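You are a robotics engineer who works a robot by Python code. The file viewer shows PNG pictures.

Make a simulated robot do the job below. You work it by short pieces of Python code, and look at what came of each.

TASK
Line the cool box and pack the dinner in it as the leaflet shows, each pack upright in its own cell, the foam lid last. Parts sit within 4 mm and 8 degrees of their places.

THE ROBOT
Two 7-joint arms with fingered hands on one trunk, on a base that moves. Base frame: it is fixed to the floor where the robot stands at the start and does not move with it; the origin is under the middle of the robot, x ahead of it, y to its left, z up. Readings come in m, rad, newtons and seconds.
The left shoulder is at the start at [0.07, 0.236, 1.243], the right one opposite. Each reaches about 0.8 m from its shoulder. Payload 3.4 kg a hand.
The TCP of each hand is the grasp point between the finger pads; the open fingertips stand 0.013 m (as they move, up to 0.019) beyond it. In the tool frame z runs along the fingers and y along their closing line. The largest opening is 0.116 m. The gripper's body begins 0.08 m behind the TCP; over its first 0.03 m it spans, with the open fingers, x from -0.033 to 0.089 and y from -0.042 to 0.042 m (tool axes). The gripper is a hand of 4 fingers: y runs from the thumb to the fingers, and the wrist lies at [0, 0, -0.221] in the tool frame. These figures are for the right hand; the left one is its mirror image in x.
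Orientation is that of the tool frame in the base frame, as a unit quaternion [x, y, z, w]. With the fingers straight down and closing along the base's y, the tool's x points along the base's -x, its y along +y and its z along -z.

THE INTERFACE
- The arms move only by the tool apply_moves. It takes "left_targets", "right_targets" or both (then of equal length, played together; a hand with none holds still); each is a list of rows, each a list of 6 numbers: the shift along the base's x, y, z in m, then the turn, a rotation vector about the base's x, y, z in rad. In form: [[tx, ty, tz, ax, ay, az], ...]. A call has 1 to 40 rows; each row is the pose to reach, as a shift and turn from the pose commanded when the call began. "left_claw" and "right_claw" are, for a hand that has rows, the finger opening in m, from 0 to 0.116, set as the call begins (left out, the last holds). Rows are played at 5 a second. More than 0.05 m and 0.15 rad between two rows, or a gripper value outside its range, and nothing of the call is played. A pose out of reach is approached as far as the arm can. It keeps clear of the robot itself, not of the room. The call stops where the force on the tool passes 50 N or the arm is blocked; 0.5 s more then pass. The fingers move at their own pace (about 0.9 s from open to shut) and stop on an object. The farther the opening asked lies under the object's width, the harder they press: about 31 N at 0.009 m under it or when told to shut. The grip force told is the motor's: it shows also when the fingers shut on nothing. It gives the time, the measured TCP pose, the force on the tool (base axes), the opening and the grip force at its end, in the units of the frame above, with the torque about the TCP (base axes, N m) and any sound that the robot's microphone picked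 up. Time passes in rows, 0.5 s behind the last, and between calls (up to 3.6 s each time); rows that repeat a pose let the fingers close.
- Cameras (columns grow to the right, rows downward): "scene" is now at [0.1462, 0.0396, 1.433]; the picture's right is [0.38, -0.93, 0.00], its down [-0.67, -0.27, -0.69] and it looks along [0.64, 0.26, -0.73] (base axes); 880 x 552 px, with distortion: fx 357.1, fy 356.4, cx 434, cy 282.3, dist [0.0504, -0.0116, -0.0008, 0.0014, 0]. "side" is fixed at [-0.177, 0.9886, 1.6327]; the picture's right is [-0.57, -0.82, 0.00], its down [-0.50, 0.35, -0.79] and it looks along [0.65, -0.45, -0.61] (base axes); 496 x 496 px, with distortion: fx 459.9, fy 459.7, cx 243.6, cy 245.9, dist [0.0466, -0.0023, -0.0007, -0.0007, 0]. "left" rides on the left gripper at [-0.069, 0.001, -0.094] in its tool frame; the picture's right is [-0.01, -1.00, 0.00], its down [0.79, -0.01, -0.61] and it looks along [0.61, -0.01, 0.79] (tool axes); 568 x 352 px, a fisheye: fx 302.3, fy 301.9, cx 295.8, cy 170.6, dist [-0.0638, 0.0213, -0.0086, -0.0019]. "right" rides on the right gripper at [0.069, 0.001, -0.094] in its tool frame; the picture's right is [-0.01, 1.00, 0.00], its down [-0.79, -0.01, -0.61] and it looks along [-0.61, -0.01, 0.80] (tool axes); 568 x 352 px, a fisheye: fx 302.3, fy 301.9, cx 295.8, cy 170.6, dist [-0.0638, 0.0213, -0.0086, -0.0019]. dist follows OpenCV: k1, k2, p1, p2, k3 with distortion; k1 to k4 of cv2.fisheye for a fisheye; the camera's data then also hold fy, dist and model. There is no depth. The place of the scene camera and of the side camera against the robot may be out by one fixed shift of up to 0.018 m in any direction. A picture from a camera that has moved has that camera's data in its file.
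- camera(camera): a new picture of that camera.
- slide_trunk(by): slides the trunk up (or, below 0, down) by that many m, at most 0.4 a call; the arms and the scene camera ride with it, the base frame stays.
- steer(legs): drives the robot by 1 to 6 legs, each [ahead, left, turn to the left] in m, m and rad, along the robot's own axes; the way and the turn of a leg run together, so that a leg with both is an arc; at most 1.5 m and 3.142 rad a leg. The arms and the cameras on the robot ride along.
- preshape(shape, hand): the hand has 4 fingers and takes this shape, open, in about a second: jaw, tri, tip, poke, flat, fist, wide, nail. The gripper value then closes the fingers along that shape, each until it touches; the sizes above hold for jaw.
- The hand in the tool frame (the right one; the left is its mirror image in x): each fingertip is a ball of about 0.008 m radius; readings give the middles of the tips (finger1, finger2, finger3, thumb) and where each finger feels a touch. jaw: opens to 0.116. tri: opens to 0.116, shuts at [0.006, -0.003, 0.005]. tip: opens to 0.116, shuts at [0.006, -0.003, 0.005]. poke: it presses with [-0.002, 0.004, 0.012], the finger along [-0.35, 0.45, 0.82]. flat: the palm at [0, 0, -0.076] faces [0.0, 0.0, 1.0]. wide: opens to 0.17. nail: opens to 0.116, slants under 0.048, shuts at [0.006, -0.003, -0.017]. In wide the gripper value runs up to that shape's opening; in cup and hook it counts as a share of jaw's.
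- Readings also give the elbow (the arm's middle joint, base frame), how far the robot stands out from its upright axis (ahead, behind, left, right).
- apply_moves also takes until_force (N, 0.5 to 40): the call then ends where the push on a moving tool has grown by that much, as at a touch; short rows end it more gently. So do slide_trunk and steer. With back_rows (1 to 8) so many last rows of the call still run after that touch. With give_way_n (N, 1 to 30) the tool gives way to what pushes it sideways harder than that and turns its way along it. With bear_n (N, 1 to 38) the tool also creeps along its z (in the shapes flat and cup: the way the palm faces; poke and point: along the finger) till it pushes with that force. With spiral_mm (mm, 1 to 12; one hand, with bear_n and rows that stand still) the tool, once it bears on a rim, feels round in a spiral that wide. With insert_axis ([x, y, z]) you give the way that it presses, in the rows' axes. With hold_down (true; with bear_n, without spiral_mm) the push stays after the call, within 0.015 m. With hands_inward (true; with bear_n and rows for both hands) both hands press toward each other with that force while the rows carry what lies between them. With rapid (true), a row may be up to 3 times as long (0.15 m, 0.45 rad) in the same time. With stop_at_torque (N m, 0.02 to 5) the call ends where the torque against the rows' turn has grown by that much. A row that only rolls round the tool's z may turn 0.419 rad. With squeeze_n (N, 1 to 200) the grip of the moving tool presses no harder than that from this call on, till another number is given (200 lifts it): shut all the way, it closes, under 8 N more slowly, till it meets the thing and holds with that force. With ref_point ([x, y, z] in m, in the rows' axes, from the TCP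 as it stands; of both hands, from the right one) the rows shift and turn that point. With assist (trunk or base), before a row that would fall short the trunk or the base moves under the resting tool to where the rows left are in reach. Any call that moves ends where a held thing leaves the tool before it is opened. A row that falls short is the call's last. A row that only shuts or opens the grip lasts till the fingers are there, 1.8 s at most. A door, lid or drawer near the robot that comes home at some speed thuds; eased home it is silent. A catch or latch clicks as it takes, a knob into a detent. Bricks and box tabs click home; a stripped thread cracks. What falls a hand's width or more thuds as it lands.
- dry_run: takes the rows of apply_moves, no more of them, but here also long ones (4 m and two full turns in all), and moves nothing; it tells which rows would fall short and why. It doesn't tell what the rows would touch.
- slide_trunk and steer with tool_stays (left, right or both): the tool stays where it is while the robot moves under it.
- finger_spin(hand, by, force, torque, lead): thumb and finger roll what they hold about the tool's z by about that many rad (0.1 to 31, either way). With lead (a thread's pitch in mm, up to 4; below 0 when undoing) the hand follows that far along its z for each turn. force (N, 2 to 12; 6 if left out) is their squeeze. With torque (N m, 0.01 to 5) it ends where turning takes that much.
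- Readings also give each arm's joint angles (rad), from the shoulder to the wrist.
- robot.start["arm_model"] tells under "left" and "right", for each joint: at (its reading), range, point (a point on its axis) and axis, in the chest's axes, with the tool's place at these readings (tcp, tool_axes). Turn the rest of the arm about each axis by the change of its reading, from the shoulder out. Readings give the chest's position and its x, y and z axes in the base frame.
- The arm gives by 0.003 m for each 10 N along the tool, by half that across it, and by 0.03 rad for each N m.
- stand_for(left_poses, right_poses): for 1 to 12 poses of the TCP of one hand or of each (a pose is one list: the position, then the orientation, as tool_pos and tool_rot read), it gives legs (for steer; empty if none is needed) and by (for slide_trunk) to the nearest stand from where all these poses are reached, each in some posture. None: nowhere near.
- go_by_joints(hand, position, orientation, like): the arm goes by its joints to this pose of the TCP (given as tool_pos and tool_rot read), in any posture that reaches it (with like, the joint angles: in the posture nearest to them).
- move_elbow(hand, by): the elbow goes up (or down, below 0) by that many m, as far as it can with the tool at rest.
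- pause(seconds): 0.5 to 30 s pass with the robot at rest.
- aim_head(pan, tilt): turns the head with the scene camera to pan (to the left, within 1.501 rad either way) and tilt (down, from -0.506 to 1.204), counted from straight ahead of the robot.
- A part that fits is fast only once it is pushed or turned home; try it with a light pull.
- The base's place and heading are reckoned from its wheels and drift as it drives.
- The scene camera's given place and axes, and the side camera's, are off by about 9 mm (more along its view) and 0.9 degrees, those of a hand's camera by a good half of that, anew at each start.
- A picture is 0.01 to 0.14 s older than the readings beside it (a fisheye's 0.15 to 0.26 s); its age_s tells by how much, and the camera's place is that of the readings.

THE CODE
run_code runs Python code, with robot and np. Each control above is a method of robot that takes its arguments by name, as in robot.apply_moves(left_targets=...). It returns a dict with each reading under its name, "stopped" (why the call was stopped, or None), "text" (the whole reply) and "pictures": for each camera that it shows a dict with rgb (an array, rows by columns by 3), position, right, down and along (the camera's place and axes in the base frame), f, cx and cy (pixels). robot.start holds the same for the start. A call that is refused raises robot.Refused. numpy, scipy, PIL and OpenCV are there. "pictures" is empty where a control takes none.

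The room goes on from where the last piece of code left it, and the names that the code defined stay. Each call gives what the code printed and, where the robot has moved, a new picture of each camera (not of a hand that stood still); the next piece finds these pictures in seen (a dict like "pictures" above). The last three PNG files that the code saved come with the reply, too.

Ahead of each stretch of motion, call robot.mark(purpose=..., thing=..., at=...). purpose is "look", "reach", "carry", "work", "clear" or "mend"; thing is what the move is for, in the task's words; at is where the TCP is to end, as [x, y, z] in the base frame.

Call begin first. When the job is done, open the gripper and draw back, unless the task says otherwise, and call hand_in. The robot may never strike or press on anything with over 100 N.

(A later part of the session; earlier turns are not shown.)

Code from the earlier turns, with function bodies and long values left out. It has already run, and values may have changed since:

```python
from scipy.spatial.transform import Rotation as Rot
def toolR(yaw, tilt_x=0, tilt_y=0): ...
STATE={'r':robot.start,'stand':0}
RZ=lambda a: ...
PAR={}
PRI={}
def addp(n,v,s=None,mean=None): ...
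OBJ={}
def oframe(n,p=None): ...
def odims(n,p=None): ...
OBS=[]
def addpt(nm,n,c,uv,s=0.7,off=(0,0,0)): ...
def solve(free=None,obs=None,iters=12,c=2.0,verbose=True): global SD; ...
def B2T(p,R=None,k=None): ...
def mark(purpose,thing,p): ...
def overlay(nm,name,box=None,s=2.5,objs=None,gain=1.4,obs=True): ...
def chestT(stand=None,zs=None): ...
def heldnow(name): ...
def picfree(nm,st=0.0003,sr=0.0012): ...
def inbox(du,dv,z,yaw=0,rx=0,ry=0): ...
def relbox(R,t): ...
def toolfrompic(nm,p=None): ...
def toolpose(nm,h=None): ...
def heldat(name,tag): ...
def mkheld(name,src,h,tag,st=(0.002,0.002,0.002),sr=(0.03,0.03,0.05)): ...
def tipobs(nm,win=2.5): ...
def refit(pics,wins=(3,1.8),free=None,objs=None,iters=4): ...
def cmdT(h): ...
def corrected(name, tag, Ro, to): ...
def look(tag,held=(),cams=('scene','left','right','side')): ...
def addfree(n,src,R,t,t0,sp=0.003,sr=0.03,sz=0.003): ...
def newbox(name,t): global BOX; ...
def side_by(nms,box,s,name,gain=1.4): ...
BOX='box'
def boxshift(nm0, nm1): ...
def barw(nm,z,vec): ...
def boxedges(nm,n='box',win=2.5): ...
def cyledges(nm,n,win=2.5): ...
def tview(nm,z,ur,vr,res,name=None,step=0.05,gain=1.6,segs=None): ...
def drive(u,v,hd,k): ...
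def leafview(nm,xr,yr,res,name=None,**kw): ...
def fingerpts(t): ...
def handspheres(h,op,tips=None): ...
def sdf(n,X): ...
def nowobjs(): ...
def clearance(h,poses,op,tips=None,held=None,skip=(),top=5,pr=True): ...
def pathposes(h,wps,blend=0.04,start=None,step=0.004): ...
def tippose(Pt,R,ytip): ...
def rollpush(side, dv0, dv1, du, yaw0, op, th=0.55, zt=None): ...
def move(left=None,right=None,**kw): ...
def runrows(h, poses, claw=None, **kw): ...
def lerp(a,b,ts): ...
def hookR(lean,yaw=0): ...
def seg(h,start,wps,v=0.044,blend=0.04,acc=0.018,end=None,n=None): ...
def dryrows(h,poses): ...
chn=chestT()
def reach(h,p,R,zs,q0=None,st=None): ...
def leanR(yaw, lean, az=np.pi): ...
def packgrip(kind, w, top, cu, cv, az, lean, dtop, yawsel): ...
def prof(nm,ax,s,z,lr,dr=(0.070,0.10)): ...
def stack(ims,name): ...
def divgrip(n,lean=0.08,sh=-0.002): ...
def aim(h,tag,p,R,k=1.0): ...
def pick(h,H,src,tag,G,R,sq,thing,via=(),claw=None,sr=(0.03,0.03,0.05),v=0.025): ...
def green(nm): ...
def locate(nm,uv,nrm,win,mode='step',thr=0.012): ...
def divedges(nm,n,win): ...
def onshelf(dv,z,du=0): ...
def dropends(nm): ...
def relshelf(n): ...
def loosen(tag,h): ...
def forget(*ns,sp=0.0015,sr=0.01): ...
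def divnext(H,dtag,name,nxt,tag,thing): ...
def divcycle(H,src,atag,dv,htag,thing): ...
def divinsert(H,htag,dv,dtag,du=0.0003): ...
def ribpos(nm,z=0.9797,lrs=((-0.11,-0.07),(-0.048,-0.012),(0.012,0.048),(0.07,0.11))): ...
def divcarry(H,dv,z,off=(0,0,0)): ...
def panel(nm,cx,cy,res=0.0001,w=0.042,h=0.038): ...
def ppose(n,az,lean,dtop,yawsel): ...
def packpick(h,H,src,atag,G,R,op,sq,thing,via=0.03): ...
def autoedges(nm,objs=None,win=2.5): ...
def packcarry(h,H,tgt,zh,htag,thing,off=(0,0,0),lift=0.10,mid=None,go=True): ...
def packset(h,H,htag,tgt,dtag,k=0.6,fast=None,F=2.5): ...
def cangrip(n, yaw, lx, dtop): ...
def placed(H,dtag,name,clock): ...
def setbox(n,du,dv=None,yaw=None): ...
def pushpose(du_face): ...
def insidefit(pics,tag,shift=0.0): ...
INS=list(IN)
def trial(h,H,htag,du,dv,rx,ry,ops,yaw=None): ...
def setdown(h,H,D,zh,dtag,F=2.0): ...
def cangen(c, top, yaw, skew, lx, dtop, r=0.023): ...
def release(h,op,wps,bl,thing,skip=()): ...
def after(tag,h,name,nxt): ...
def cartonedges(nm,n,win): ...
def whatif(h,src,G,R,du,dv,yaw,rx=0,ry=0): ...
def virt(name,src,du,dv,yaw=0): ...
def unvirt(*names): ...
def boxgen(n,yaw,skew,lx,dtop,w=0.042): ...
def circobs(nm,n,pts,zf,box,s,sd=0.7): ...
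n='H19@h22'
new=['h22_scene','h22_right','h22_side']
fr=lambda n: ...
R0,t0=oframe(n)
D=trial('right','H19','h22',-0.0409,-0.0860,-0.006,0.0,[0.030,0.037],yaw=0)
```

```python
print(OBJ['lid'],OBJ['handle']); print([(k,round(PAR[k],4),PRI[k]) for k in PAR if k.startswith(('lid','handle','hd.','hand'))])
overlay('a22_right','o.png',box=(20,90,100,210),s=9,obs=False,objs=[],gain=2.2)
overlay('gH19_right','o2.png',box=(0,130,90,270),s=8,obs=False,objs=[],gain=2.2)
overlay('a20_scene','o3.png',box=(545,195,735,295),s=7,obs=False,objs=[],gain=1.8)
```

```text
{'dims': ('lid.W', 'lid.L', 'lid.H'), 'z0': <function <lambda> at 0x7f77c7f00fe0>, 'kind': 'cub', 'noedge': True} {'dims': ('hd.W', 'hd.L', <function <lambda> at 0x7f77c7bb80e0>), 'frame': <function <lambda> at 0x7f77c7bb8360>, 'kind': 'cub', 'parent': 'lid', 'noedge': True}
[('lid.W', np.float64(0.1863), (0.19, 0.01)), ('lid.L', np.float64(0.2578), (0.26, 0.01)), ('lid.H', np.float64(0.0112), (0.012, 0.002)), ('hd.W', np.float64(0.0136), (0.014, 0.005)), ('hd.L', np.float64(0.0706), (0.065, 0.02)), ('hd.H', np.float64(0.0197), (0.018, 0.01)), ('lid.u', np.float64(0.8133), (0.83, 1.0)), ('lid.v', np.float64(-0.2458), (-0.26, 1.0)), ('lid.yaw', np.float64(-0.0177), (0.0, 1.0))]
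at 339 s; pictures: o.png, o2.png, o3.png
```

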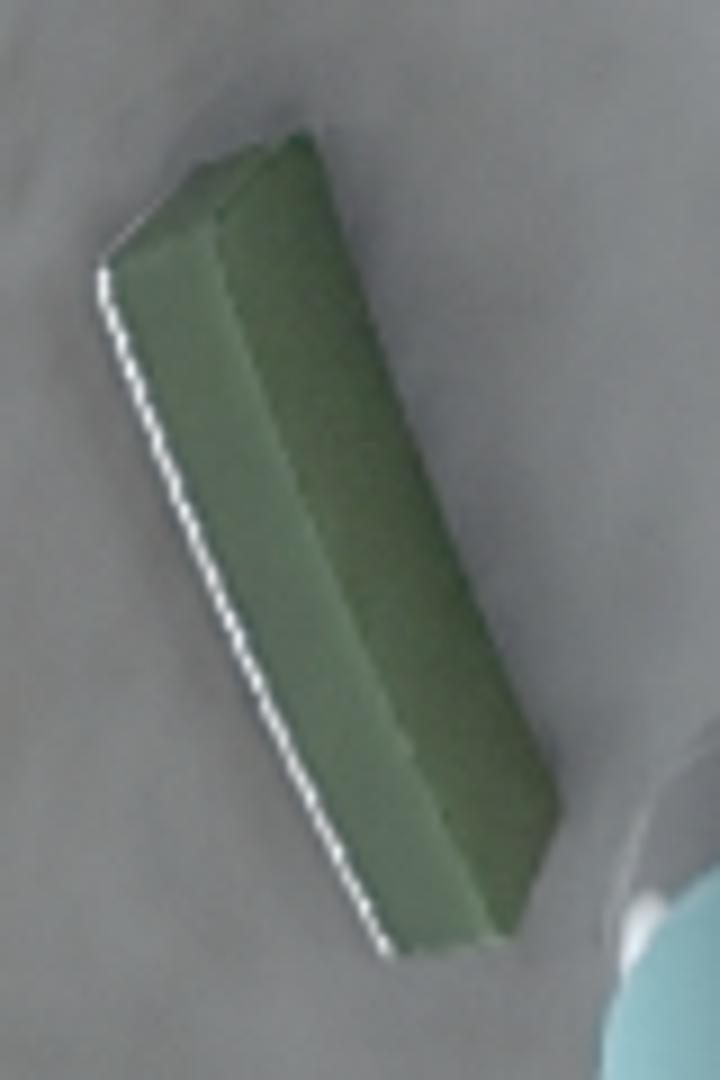

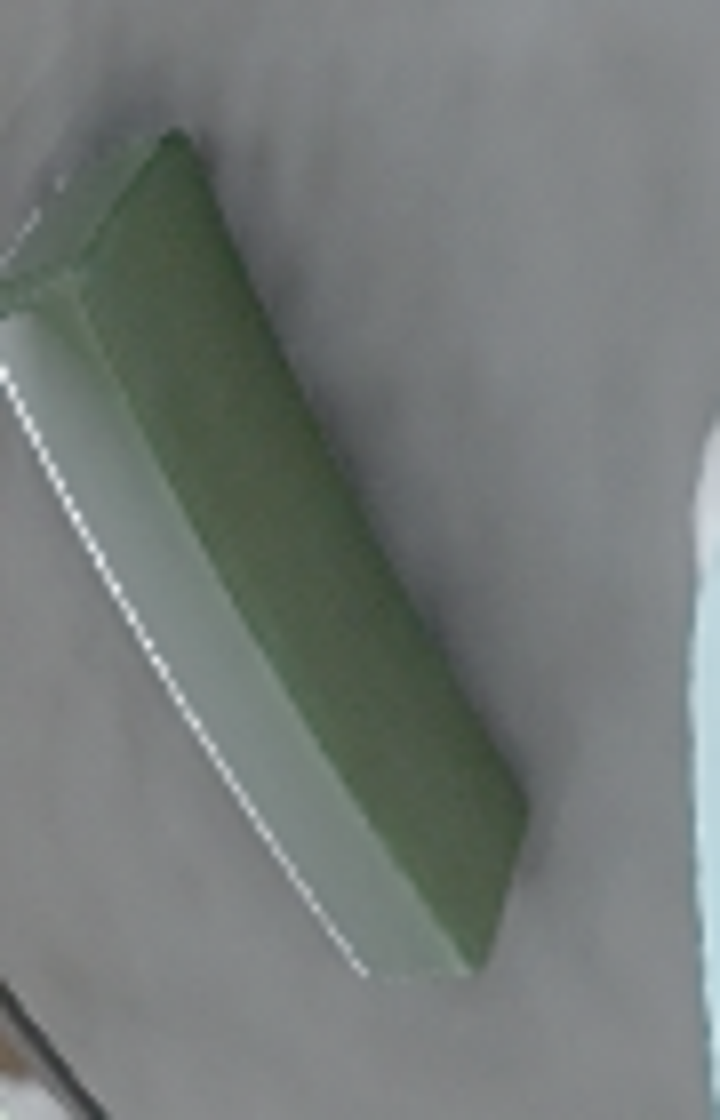

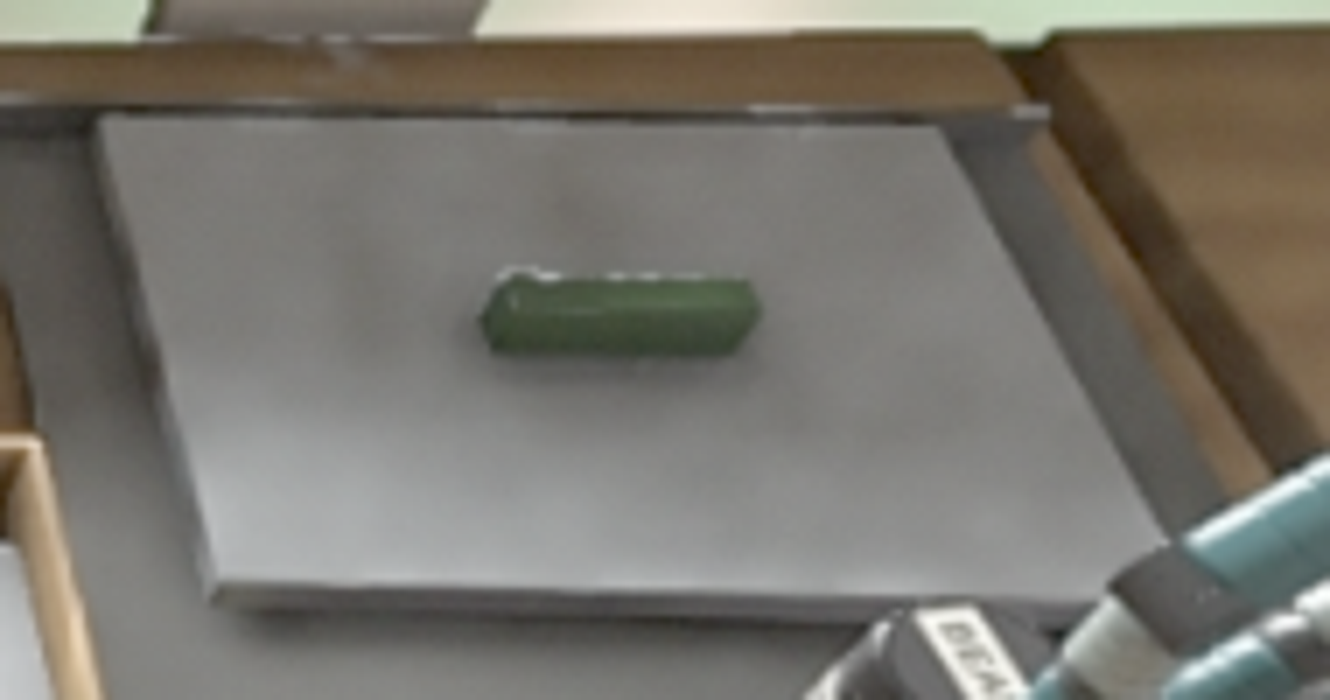

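```python
print(oframe('handle'),odims('handle'),oframe('lid'))
def hframe(p):
    R,t=oframe('lid',p); return R,t+R@np.array([p['hd.du'],p['hd.dv'],p['lid.H']])
addp('hd.du',0,0.0005); addp('hd.dv',0,0.0005)
OBS[:]=[o for o in OBS if o.get('obj') not in('handle','lid')]
OBJ['handle']['frame']=hframe; OBJ['handle']['dims']=('hd.W','hd.L','hd.H')
def cpts(nm,n,lst,box,s,sd=0.8):
    for c,q in lst: addpt(nm,n,c,np.array(q,float)/s-0.5+box[:2],sd)
cpts('a22_right','handle',[((1,-1,1),(100,268)),((-1,-1,1),(213,220)),((-1,1,1),(510,942)),((1,1,1),(392,955)),((-1,-1,0),(308,128)),((-1,1,0),(563,812))],(20,90),9)
cpts('gH19_right','handle',[((-1,-1,1),(72,278)),((-1,1,1),(482,975)),((1,1,1),(368,978)),((-1,-1,0),(180,125)),((-1,1,0),(530,812))],(0,130),8)
cpts('a20_scene','lid',[((1,1,1),(102,120)),((1,-1,1),(938,128)),((-1,1,1),(218,581))],(545,195),7,0.5)
LP=['a22_right','gH19_right','a20_scene','a18_scene','a18_right','a20_right','gH17_right','a21_right','gH18_right','a20_side','a22_side','h21_scene']
fr=lambda n:n.split('.')[0] in('lid','hd')
solve(free=fr,obs=[o for o in OBS if o.get('obj') in('handle','lid')],iters=8)
print([(k,round(PAR[k],4)) for k in PAR if k.startswith(('lid.','hd.'))])
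OBJ['lid']['noedge']=False; OBJ['handle']['noedge']=False
for w in(3,2):
    for nm in LP: autoedges(nm,['lid','handle'],w)
    solve(free=fr,obs=[o for o in OBS if o.get('obj') in('handle','lid')],iters=5)
print([(k,round(PAR[k],4),round(SD.get(k,0),4)) for k in PAR if k.startswith(('lid.','hd.'))])
overlay('a22_right','o.png',box=(0,0,250,300),s=3.6,obs=True,objs=['lid','handle'],gain=2.2)
overlay('a18_right','o2.png',box=(70,170,370,330),s=4.4,obs=True,objs=['lid','handle'],gain=2.0)
overlay('a20_scene','o3.png',box=(545,195,735,295),s=7,obs=True,objs=['lid','handle'],gain=1.8)
```

```text
(array([[ 0.9998,  0.0177,  0.    ],
       [-0.0177,  0.9998,  0.    ],
       [ 0.    ,  0.    ,  1.    ]]), array([ 0.8133, -0.2458,  0.9076])) [0.0136 0.0706 0.0309] (array([[ 0.9998,  0.0177,  0.    ],
       [-0.0177,  0.9998,  0.    ],
       [ 0.    ,  0.    ,  1.    ]]), array([ 0.8133, -0.2458,  0.9076]))
a20_scene 9 rms 0.17 med 0.14 | a22_right 18 rms 0.31 med 0.33 | gH19_right 15 rms 0.32 med 0.13 | 
[('lid.W', np.float64(0.1857)), ('lid.L', np.float64(0.2578)), ('lid.H', np.float64(0.0117)), ('hd.W', np.float64(0.0137)), ('hd.L', np.float64(0.0687)), ('hd.H', np.float64(0.0187)), ('lid.u', np.float64(0.813)), ('lid.v', np.float64(-0.245)), ('lid.yaw', np.float64(-0.0174)), ('hd.du', np.float64(0.0001)), ('hd.dv', np.float64(0.0))]
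a18_right 30 rms 0.26 med 0.21 | a18_scene 30 rms 0.30 med 0.11 | a20_right 30 rms 0.29 med 0.28 | a20_scene 39 rms 0.30 med 0.12 | a20_side 15 rms 0.15 med 0.08 | a21_right 12 rms 0.08 med 0.08 | a22_right 40 rms 0.47 med 0.34 | a22_side 15 rms 0.14 med 0.07 | gH17_right 12 rms 0.13 med 0.09 | gH18_right 12 rms 0.38 med 0.27 | gH19_right 42 rms 0.36 med 0.19 | h21_scene 6 rms 0.30 med 0.27 | 
a18_right 30 rms 0.26 med 0.20 | a18_scene 30 rms 0.30 med 0.11 | a20_right 30 rms 0.29 med 0.26 | a20_scene 39 rms 0.30 med 0.11 | a20_side 12 rms 0.10 med 0.08 | a21_right 12 rms 0.09 med 0.08 | a22_right 40 rms 0.49 med 0.41 | a22_side 12 rms 0.09 med 0.08 | gH17_right 12 rms 0.13 med 0.08 | gH18_right 12 rms 0.37 med 0.25 | gH19_right 46 rms 0.41 med 0.25 | h21_scene 6 rms 0.31 med 0.27 | 
[('lid.W', np.float64(0.1864), np.float64(0.0003)), ('lid.L', np.float64(0.2567), np.float64(0.0005)), ('lid.H', np.float64(0.0114), np.float64(0.0002)), ('hd.W', np.float64(0.0131), np.float64(0.0002)), ('hd.L', np.float64(0.0691), np.float64(0.0003)), ('hd.H', np.float64(0.02), np.float64(0.0002)), ('lid.u', np.float64(0.8131), np.float64(0.0002)), ('lid.v', np.float64(-0.2457), np.float64(0.0002)), ('lid.yaw', np.float64(-0.0171), np.float64(0.001)), ('hd.du', np.float64(-0.0005), np.float64(0.0003)), ('hd.dv', np.float64(0.0003), np.float64(0.0003))]
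at 339 s; pictures: o.png, o2.png, o3.png
```

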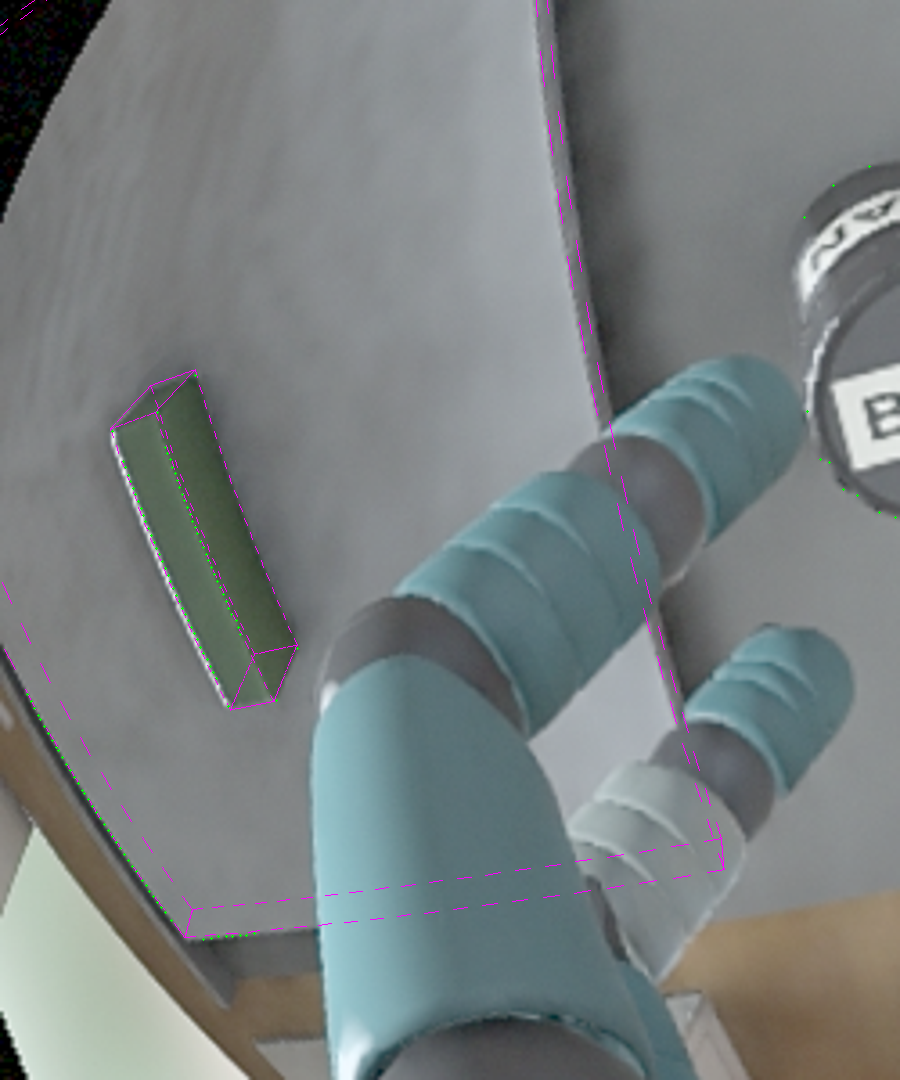

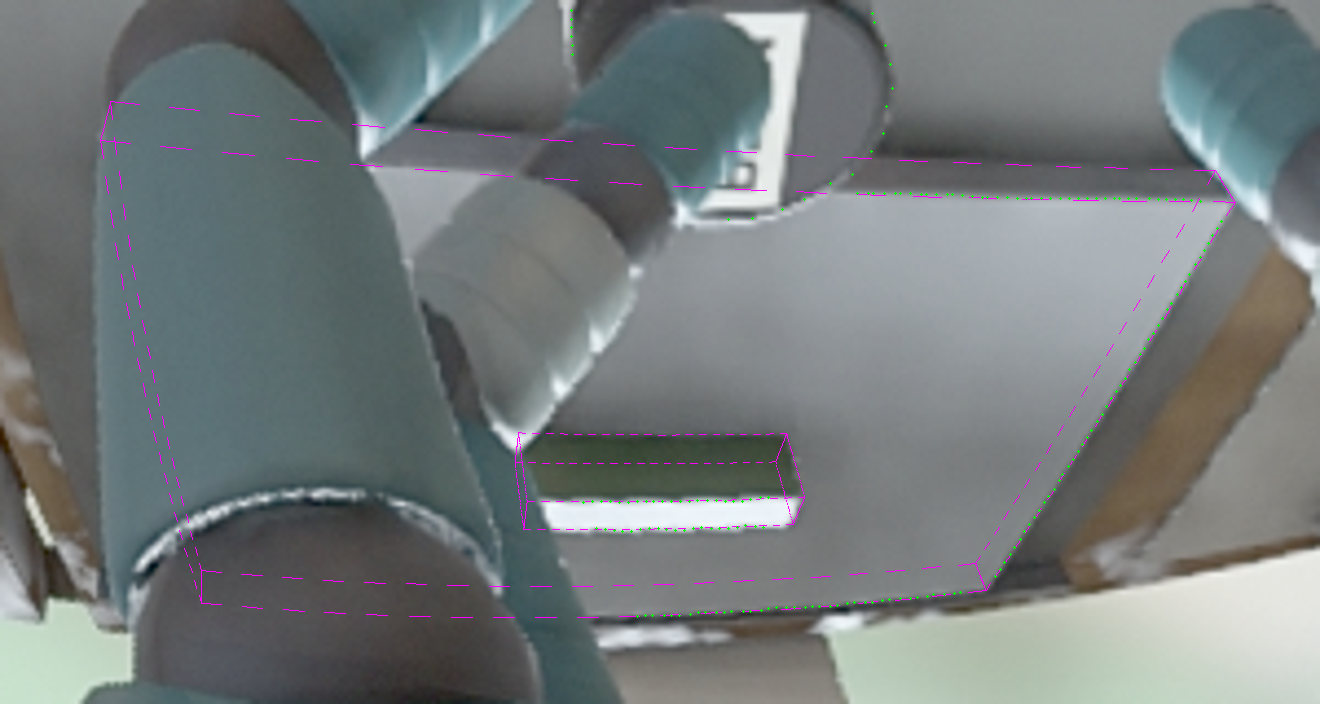

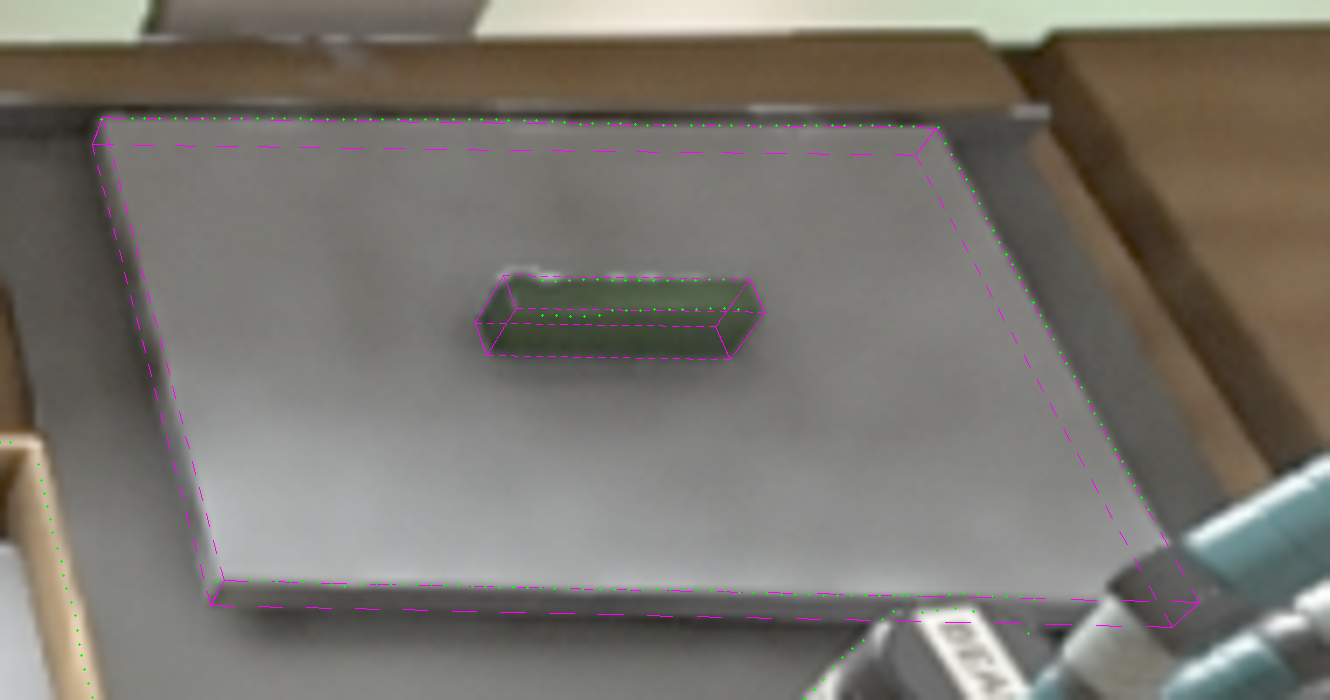

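```python
print({k:v for k,v in STATE['r'].items() if 'stands' in k or 'robot' in k or 'elbow' in k or 'chest' in k})
print(chestT(), chn)
Rl,tl=oframe('handle'); ly=PAR['lid.yaw']
GL=np.array([tl[0],tl[1],tl[2]+0.0105+0.005]); RL=toolR(np.pi/2+ly); print(GL)
bc=oframe(BOX)[1]; print(PAR[BOX+'.yaw'])
c0=chestT()[0]; b0=np.array([0.145,0.17]); print('chest offset',c0[:2]-b0)
for hd,bu,bv in[(0.4,0.112,0.0),(0.5,0.105,0.0),(0.5,0.105,0.05),(0.6,0.10,0.0),(0.6,0.10,0.06),(0.7,0.098,0.08),(0.8,0.098,0.12),(0.9,0.098,0.17)]:
    cp=np.array([bu,bv])+RZ(hd)[:2,:2]@(c0[:2]-b0); out=[]
    for P,R in[(GL,RL),(GL+[0,0,0.15],RL),(np.array([bc[0],bc[1],1.08]),toolR(np.pi/2)),(np.array([bc[0],bc[1],1.047]),toolR(np.pi/2))]:
        Q=reach('right',P,R,1.295,st=(cp[0],cp[1],hd))
        out.append(None if Q is None else Q[np.argmin(np.abs(Q[:,2]+1.5))].round(2).tolist())
    print(hd,bu,bv,out[0],out[1] and out[1][3],out[3])
```

```text
{'left_elbow': [-0.0211, 0.6934, 1.3003], 'right_elbow': [0.4838, -0.1076, 1.2423], 'robot x, y, heading': [0.0913, 0.1965, 0.305], 'stands out': [0.493, 0.263, 0.572, 0.47], 'chest position': [0.0953, 0.2007, 1.2946], 'chest axes': [[0.9527, 0.3038, -0.0023], [-0.3038, 0.9527, -0.0007], [0.002, 0.0014, 1.0]]}
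(array([0.1491, 0.1687, 1.2946]), array([[ 0.9999, -0.0112,  0.0023],
       [ 0.0112,  0.9999,  0.0007],
       [-0.0023, -0.0007,  1.    ]])) (array([0.1495, 0.169 , 1.3806]), array([[ 0.9999, -0.0112,  0.0028],
       [ 0.0112,  0.9999,  0.0011],
       [-0.0028, -0.0011,  1.    ]]))
[ 0.8126 -0.2453  0.9345]
0.00022173580588495816
chest offset [ 0.0041 -0.0013]
0.4 0.112 0.0 [1.27, 0.85, -1.52, 0.7, -1.56, 1.3, 0.26] 0.91 [1.47, 0.51, -1.53, 1.68, -1.66, 1.57, 1.57]
0.5 0.105 0.0 [1.22, 1.04, -1.49, 0.82, -1.55, 1.29, 0.29] 0.99 [1.42, 0.67, -1.48, 1.78, -1.68, 1.6, 1.6]
0.5 0.105 0.05 [1.19, 1.07, -1.46, 0.71, -1.52, 1.29, 0.14] 0.91 [1.45, 0.86, -1.52, 1.93, -1.66, 1.56, 1.57]
0.6 0.1 0.0 [1.16, 1.21, -1.48, 0.91, -1.5, 1.25, 0.29] 1.07 [1.46, 0.85, -1.52, 1.88, -1.65, 1.56, 1.63]
0.6 0.1 0.06 [1.13, 1.24, -1.48, 0.76, -1.43, 1.25, 0.11] 0.95 [1.42, 1.07, -1.49, 2.05, -1.66, 1.56, 1.58]
0.7 0.098 0.08 [1.07, 1.4, -1.55, 0.76, -1.28, 1.19, 0.01] 0.95 [1.37, 1.33, -1.45, 2.19, -1.65, 1.54, 1.56]
0.8 0.098 0.12 [1.1, 1.48, -1.87, 0.56, -0.91, 1.15, -0.24] 0.81 [1.36, 1.69, -1.47, 2.35, -1.63, 1.48, 1.46]
0.9 0.098 0.17 None None [1.33, 2.11, -1.5, 2.46, -1.6, 1.39, 1.25]
at 339 s; pictures: none, as the robot has not moved
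```

```python
placed('H19','d20','beanB',STATE['r']['clock']+0.05)
x,y,hh=STATE['r']['robot x, y, heading']; bo,Ro_=B2T(np.array([x,y,0.]),Rot.from_euler('z',hh)); ho=Ro_.as_euler('xyz')[2]; print(bo,ho)
bn=np.array([0.105,0.0,0]); hn=0.5; M=Rot.from_euler('z',ho-hn)
Ppre=bo+M.apply(GL+[-0.005,0,0.065]-bn); Ppre[2]=GL[2]+0.065; Rpre=M*RL; print(Ppre,Rpre.as_euler('xyz'))
p0,R0=cmdT('right')
wps=[(p0+[0.0,0,0.045],R0),(p0+[0.003,-0.006,0.09],R0),(np.array([Ppre[0]-0.03,Ppre[1]+0.10,1.085]),Rpre),(Ppre,Rpre)]; bl=[0.015,0.025,0.08]
rows=[cmdT('right')]+seg('right',cmdT('right'),wps,blend=bl,acc=0.009,end=0.012)
c=clearance('right',pathposes('right',wps,blend=bl),0.037,top=8); print(dryrows('right',rows))
```

```text
[0.144  0.1658 0.    ] 0.007473041459667474
[ 0.6471 -0.3826  0.9995] [-3.1416  0.     -2.0804]
  clear mm: beanB -0.7 linF 0.5 linR 1.5 noodleB 2.0 divR 4.6 box 7.8 ribB 7.9 cheeseB 10.8
17 rows: every row is in reach
True
at 339 s; pictures: scene, side
```

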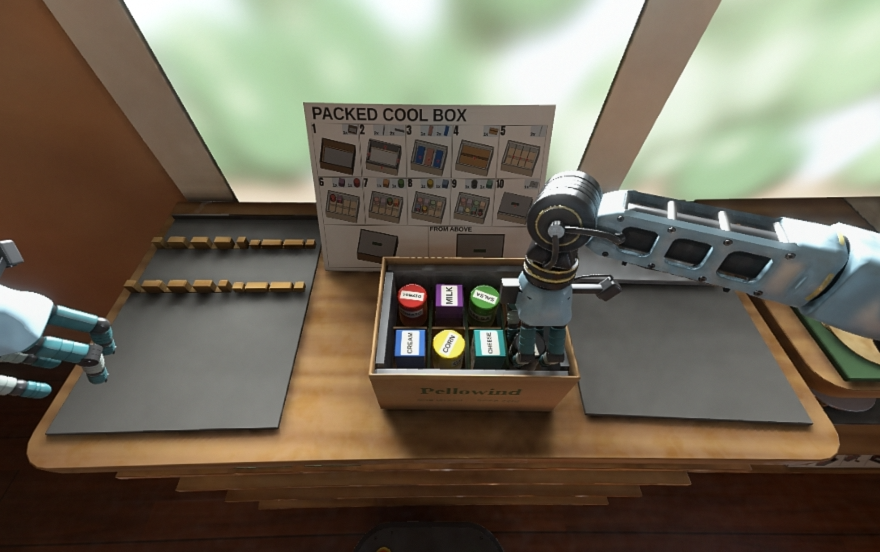

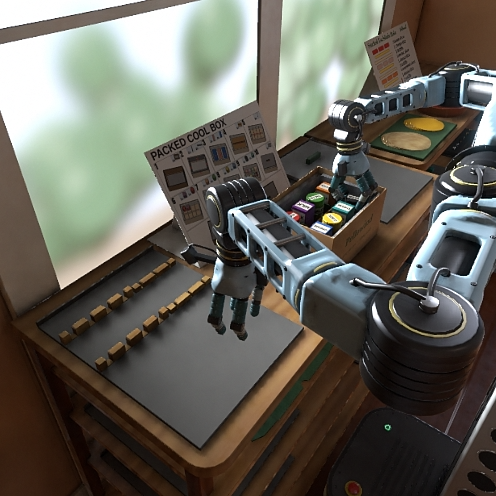

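```python
r=release('right',0.038,wps,bl,'bean')
new=look('a23',cams=('scene','side')); INS.append('beanB')
refit(new,free=lambda n:n.startswith('a23_'))
insidefit(['a23_scene'],'a23')
overlay('a23_scene','o.png',box=(355,240,595,400),s=5.5,obs=True,objs=INS+['ribB','box'],gain=1.8)
overlay('a23_scene','o2.png',box=(355,240,595,400),s=5.5,obs=False,objs=[],gain=1.8)
overlay('a23_scene','o3.png',box=(305,100,560,270),s=5.5,obs=False,objs=[],gain=1.3)
```

```text
clear mm: beanB -0.3 linF 0.2 linR 1.5 noodleB 1.9 divR 4.5 ribB 7.5
t=344.0 stopped=None
 right uvz=[ 0.646  -0.3819  0.9993] ypr=[ 1.0579  0.0052 -0.0022] F=[0.3, 0.3, 0.3] M=[-0.04, 0.02, 0.03] open=0.0381 grip=0.0 q=[ 1.34  1.18 -1.47  1.02 -1.59  1.42  0.36] 
 chest z 1.2937 | right joints allow a turn about the tool's z of: [2.618, -3.316]
a23_scene 228 rms 0.26 | a23_side 90 rms 0.53 | 
a23_scene 222 rms 0.32 | 
shelfB [0.2 0.6] 0.006 | divL [-0.  57.7] -0.026 | divM [ 0.  -0.1] -0.002 | divR [ -0.3 -57.9] -0.004 | milkB [41.9 27.8] -0.011 | tomatoB [42.4 86.3] 0.0 | noodleB [ 42.2 -87.3] -0.002 | salsaB [ 41.7 -28.8] 1.42 | cornB [-40.8  29.7] -0.459 | creamB [-41.6  85.3] 1.575 | cheeseB [-39.8 -28.5] 0.006 | beanB [-40.2 -86. ] 0.005 |
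at 344 s; pictures: scene, right, side, o.png, o2.png, o3.png
```

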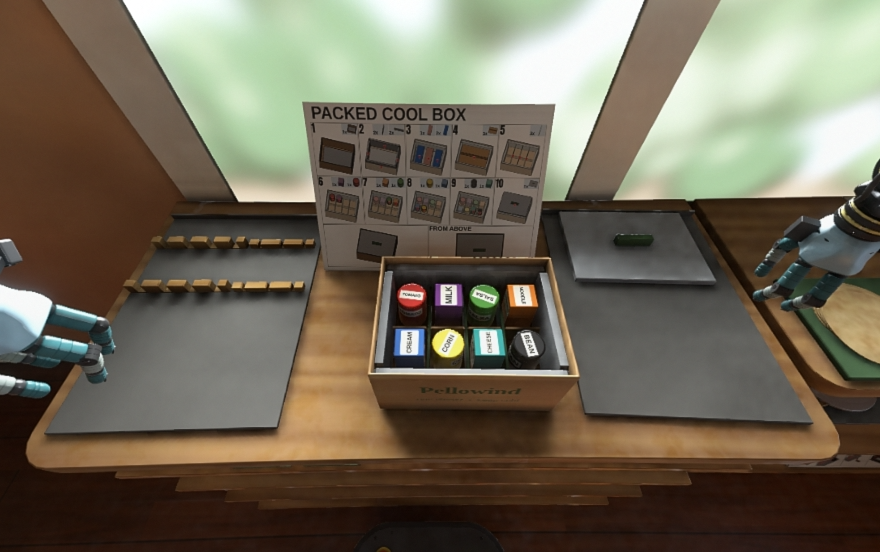

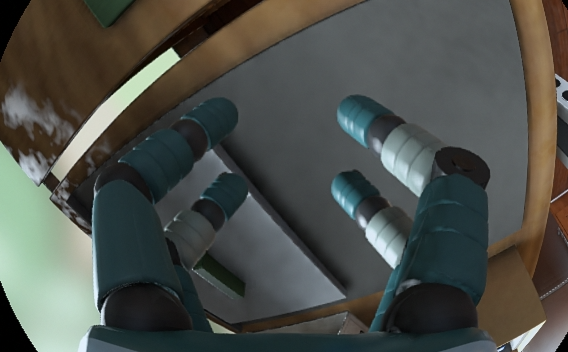

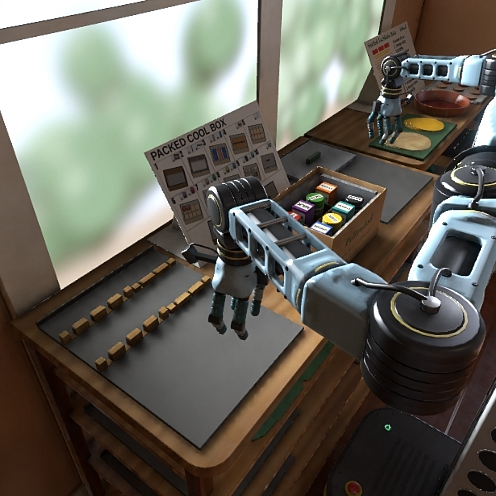

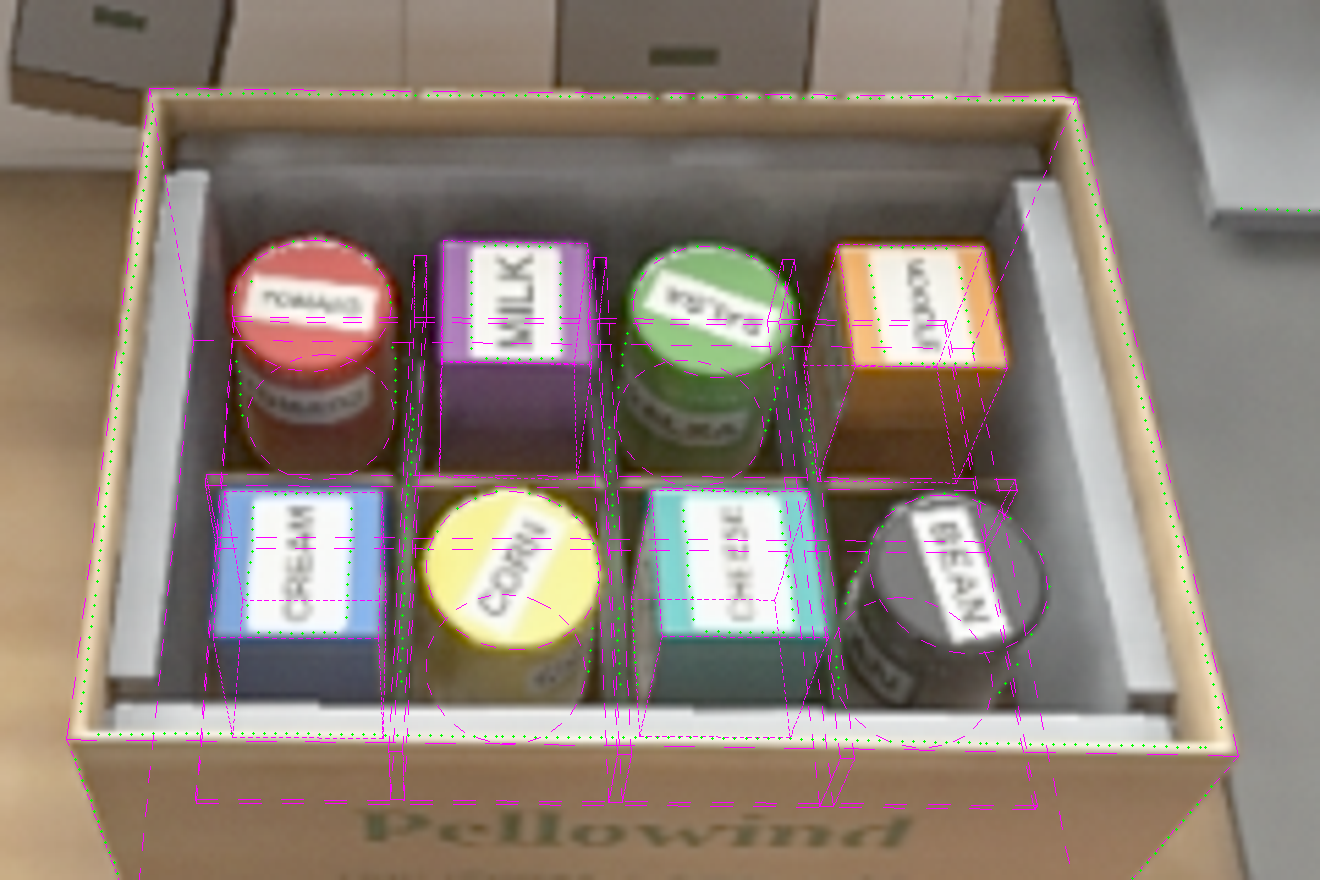

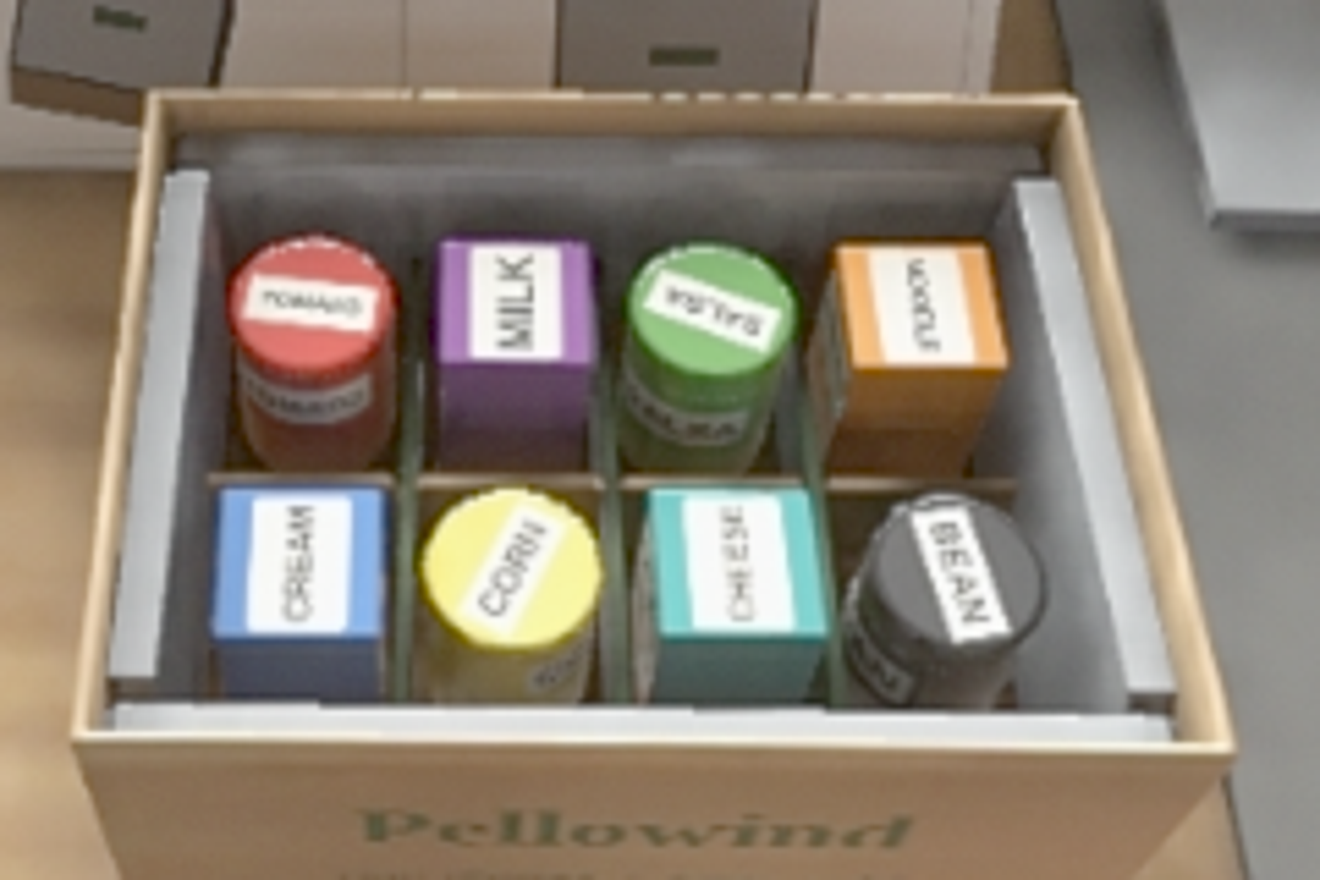

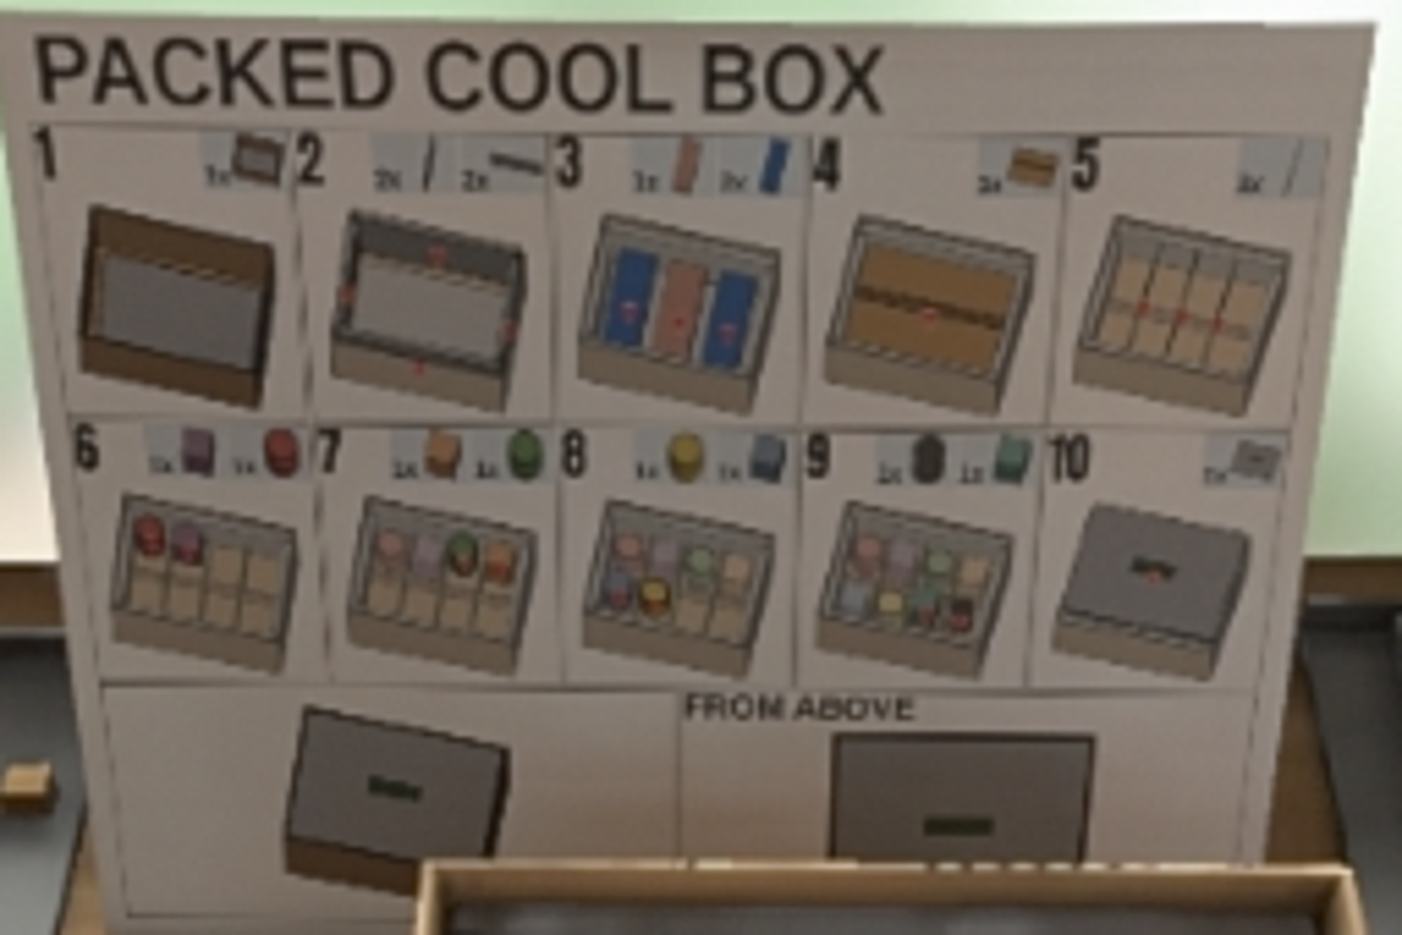

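```python
for n in('linL','linR','linF','linB','divL','divM','divR','shelfB'):
    q,e=relbox(*oframe(n)); print(n,np.round(q*1000,1),np.round(e,3),np.round(odims(n)*1000,1),OBJ[n].get('noedge'))
overlay('a23_scene','o.png',box=(365,250,475,390),s=9,obs=False,objs=['linL','linR','linF','linB'],gain=1.8)
overlay('a23_scene','o2.png',box=(480,250,590,390),s=9,obs=False,objs=['linL','linR','linF','linB'],gain=1.8)
```

```text
linL [ -0.6 124.  900.9] [0.    0.    0.001] [163.5  11.9 119.1] True
linR [  -0.4 -123.6  900.9] [ 0.006 -0.     0.005] [163.5  11.9 119.1] True
linF [-89.7   0.  903.2] [0. 0. 0.] [ 12.1 259.9 116.8] True
linB [ 90.1   0.2 903.2] [-0.001 -0.012  0.001] [ 12.1 259.9 116.8] True
divL [ -0.   57.7 944.4] [-0.002  0.    -0.026] [160.    3.7  34.3] None
divM [  0.   -0.1 944.3] [-0.009  0.    -0.002] [160.    3.7  34.3] None
divR [ -0.3 -57.9 944.6] [-0.005  0.    -0.004] [160.    3.7  34.3] None
shelfB [  0.2   0.6 941.5] [0.    0.    0.006] [159.9 230.    2.9] True
at 344 s; pictures: o.png, o2.png
```

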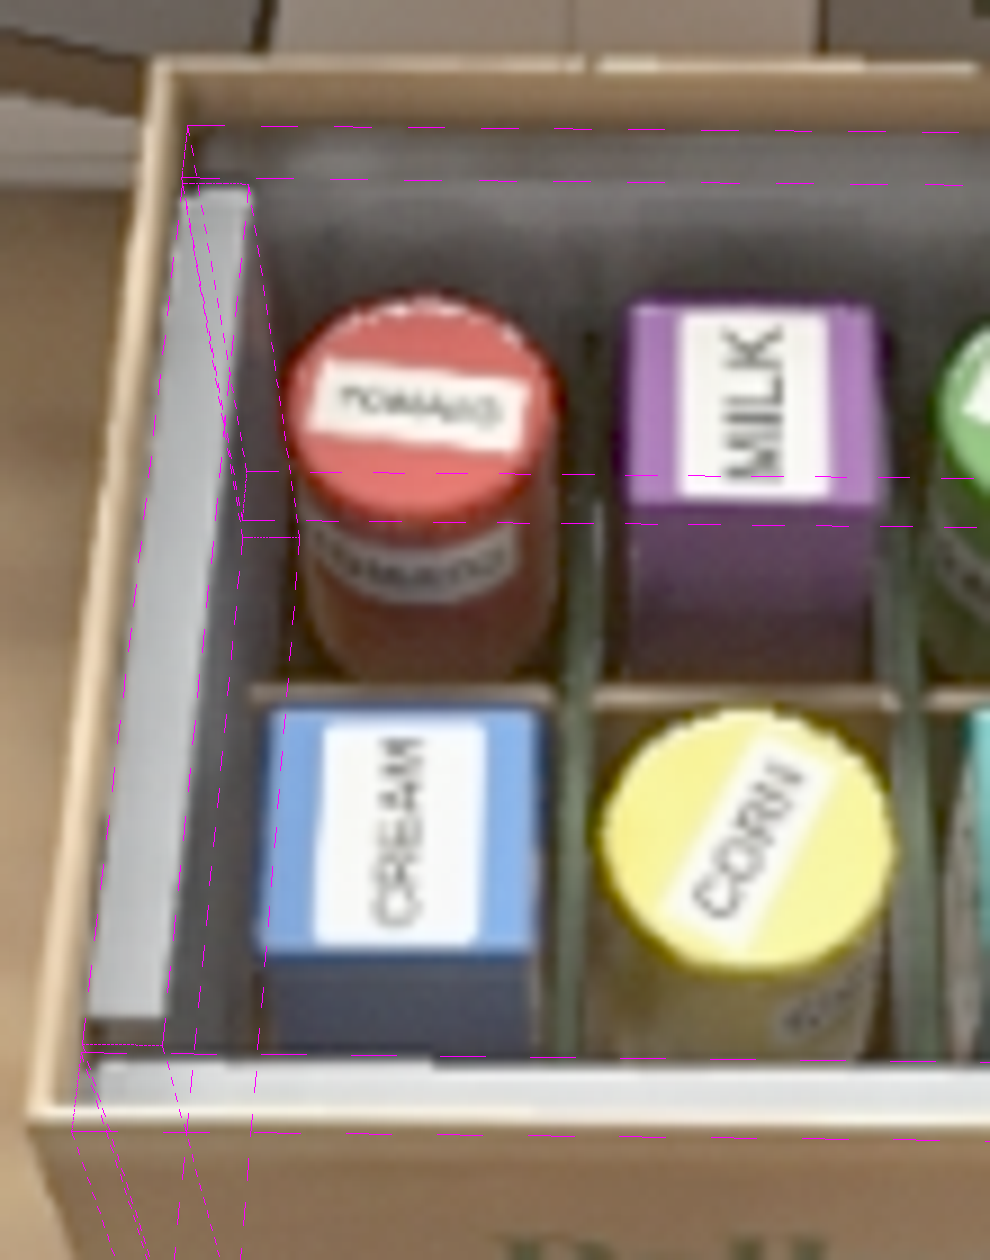

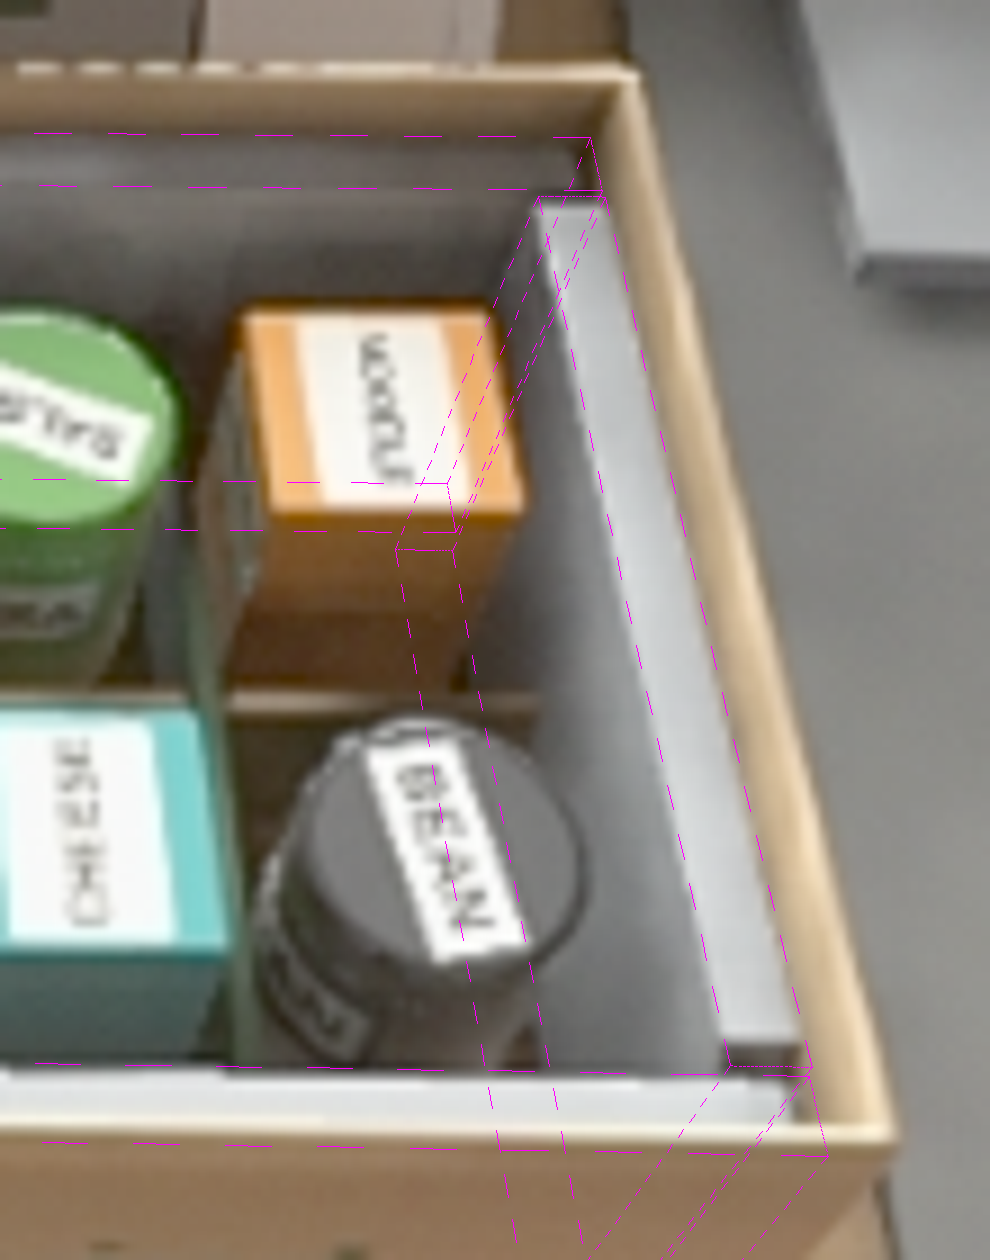

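```python
mark('reach','foam lid',GL)
r=drive(0.105,0.0,0.5,3)
if not r['stopped']:
    r=robot.aim_head(pan=-0.5,tilt=0.93); print(r['text'][:200]); STATE['r']=r
print(cmdT('right')[0],cmdT('right')[1].as_euler('xyz'))
```

```text
[-0.08018369033900259, -0.15224239165520623, 0.4925269585403325]
t=346.2 stopped=None
 left uvz=[0.2034 0.5157 1.0706] ypr=[ 0.7802 -0.0015 -0.0024] F=[-0.4, 0.7, 0.2] M=[0.0, 0.02, 0.0] open=0.0400 grip=0.0 q=[ 1.44  1.79 -1.46  2.22 -1.56  1.54 -0.85]
 right uvz=[ 0.8076 -0.2522  0.999 ] ypr=[1.5427 0.0049 0.0035] F=[-0.5, 0.3, 0.3] M=[0.02, 0.02, 0.0] open=0.0381 grip=0.0 q=[ 1.34  1.18 -1.47  1.02 -1.59  1.42  0.36] 
 chest z 1.2948 | 
[0.1071, 0.0298, 0.795]
clock: 347.6
left_tool_pos: [0.045, 0.5484, 1.0716]
left_tool_rot: [-0.513, 0.858, -0.001, -0.002]
left_ft_force: [-0.8, -0.6, -0.1]
left_moment: [0.01, 0.03, 0.01]
left_opening: 0.04
left_grip_force:
[ 0.8076 -0.2522  0.999 ] [-3.1368  0.0036 -1.5989]
at 348 s; pictures: scene, right, left, side
```

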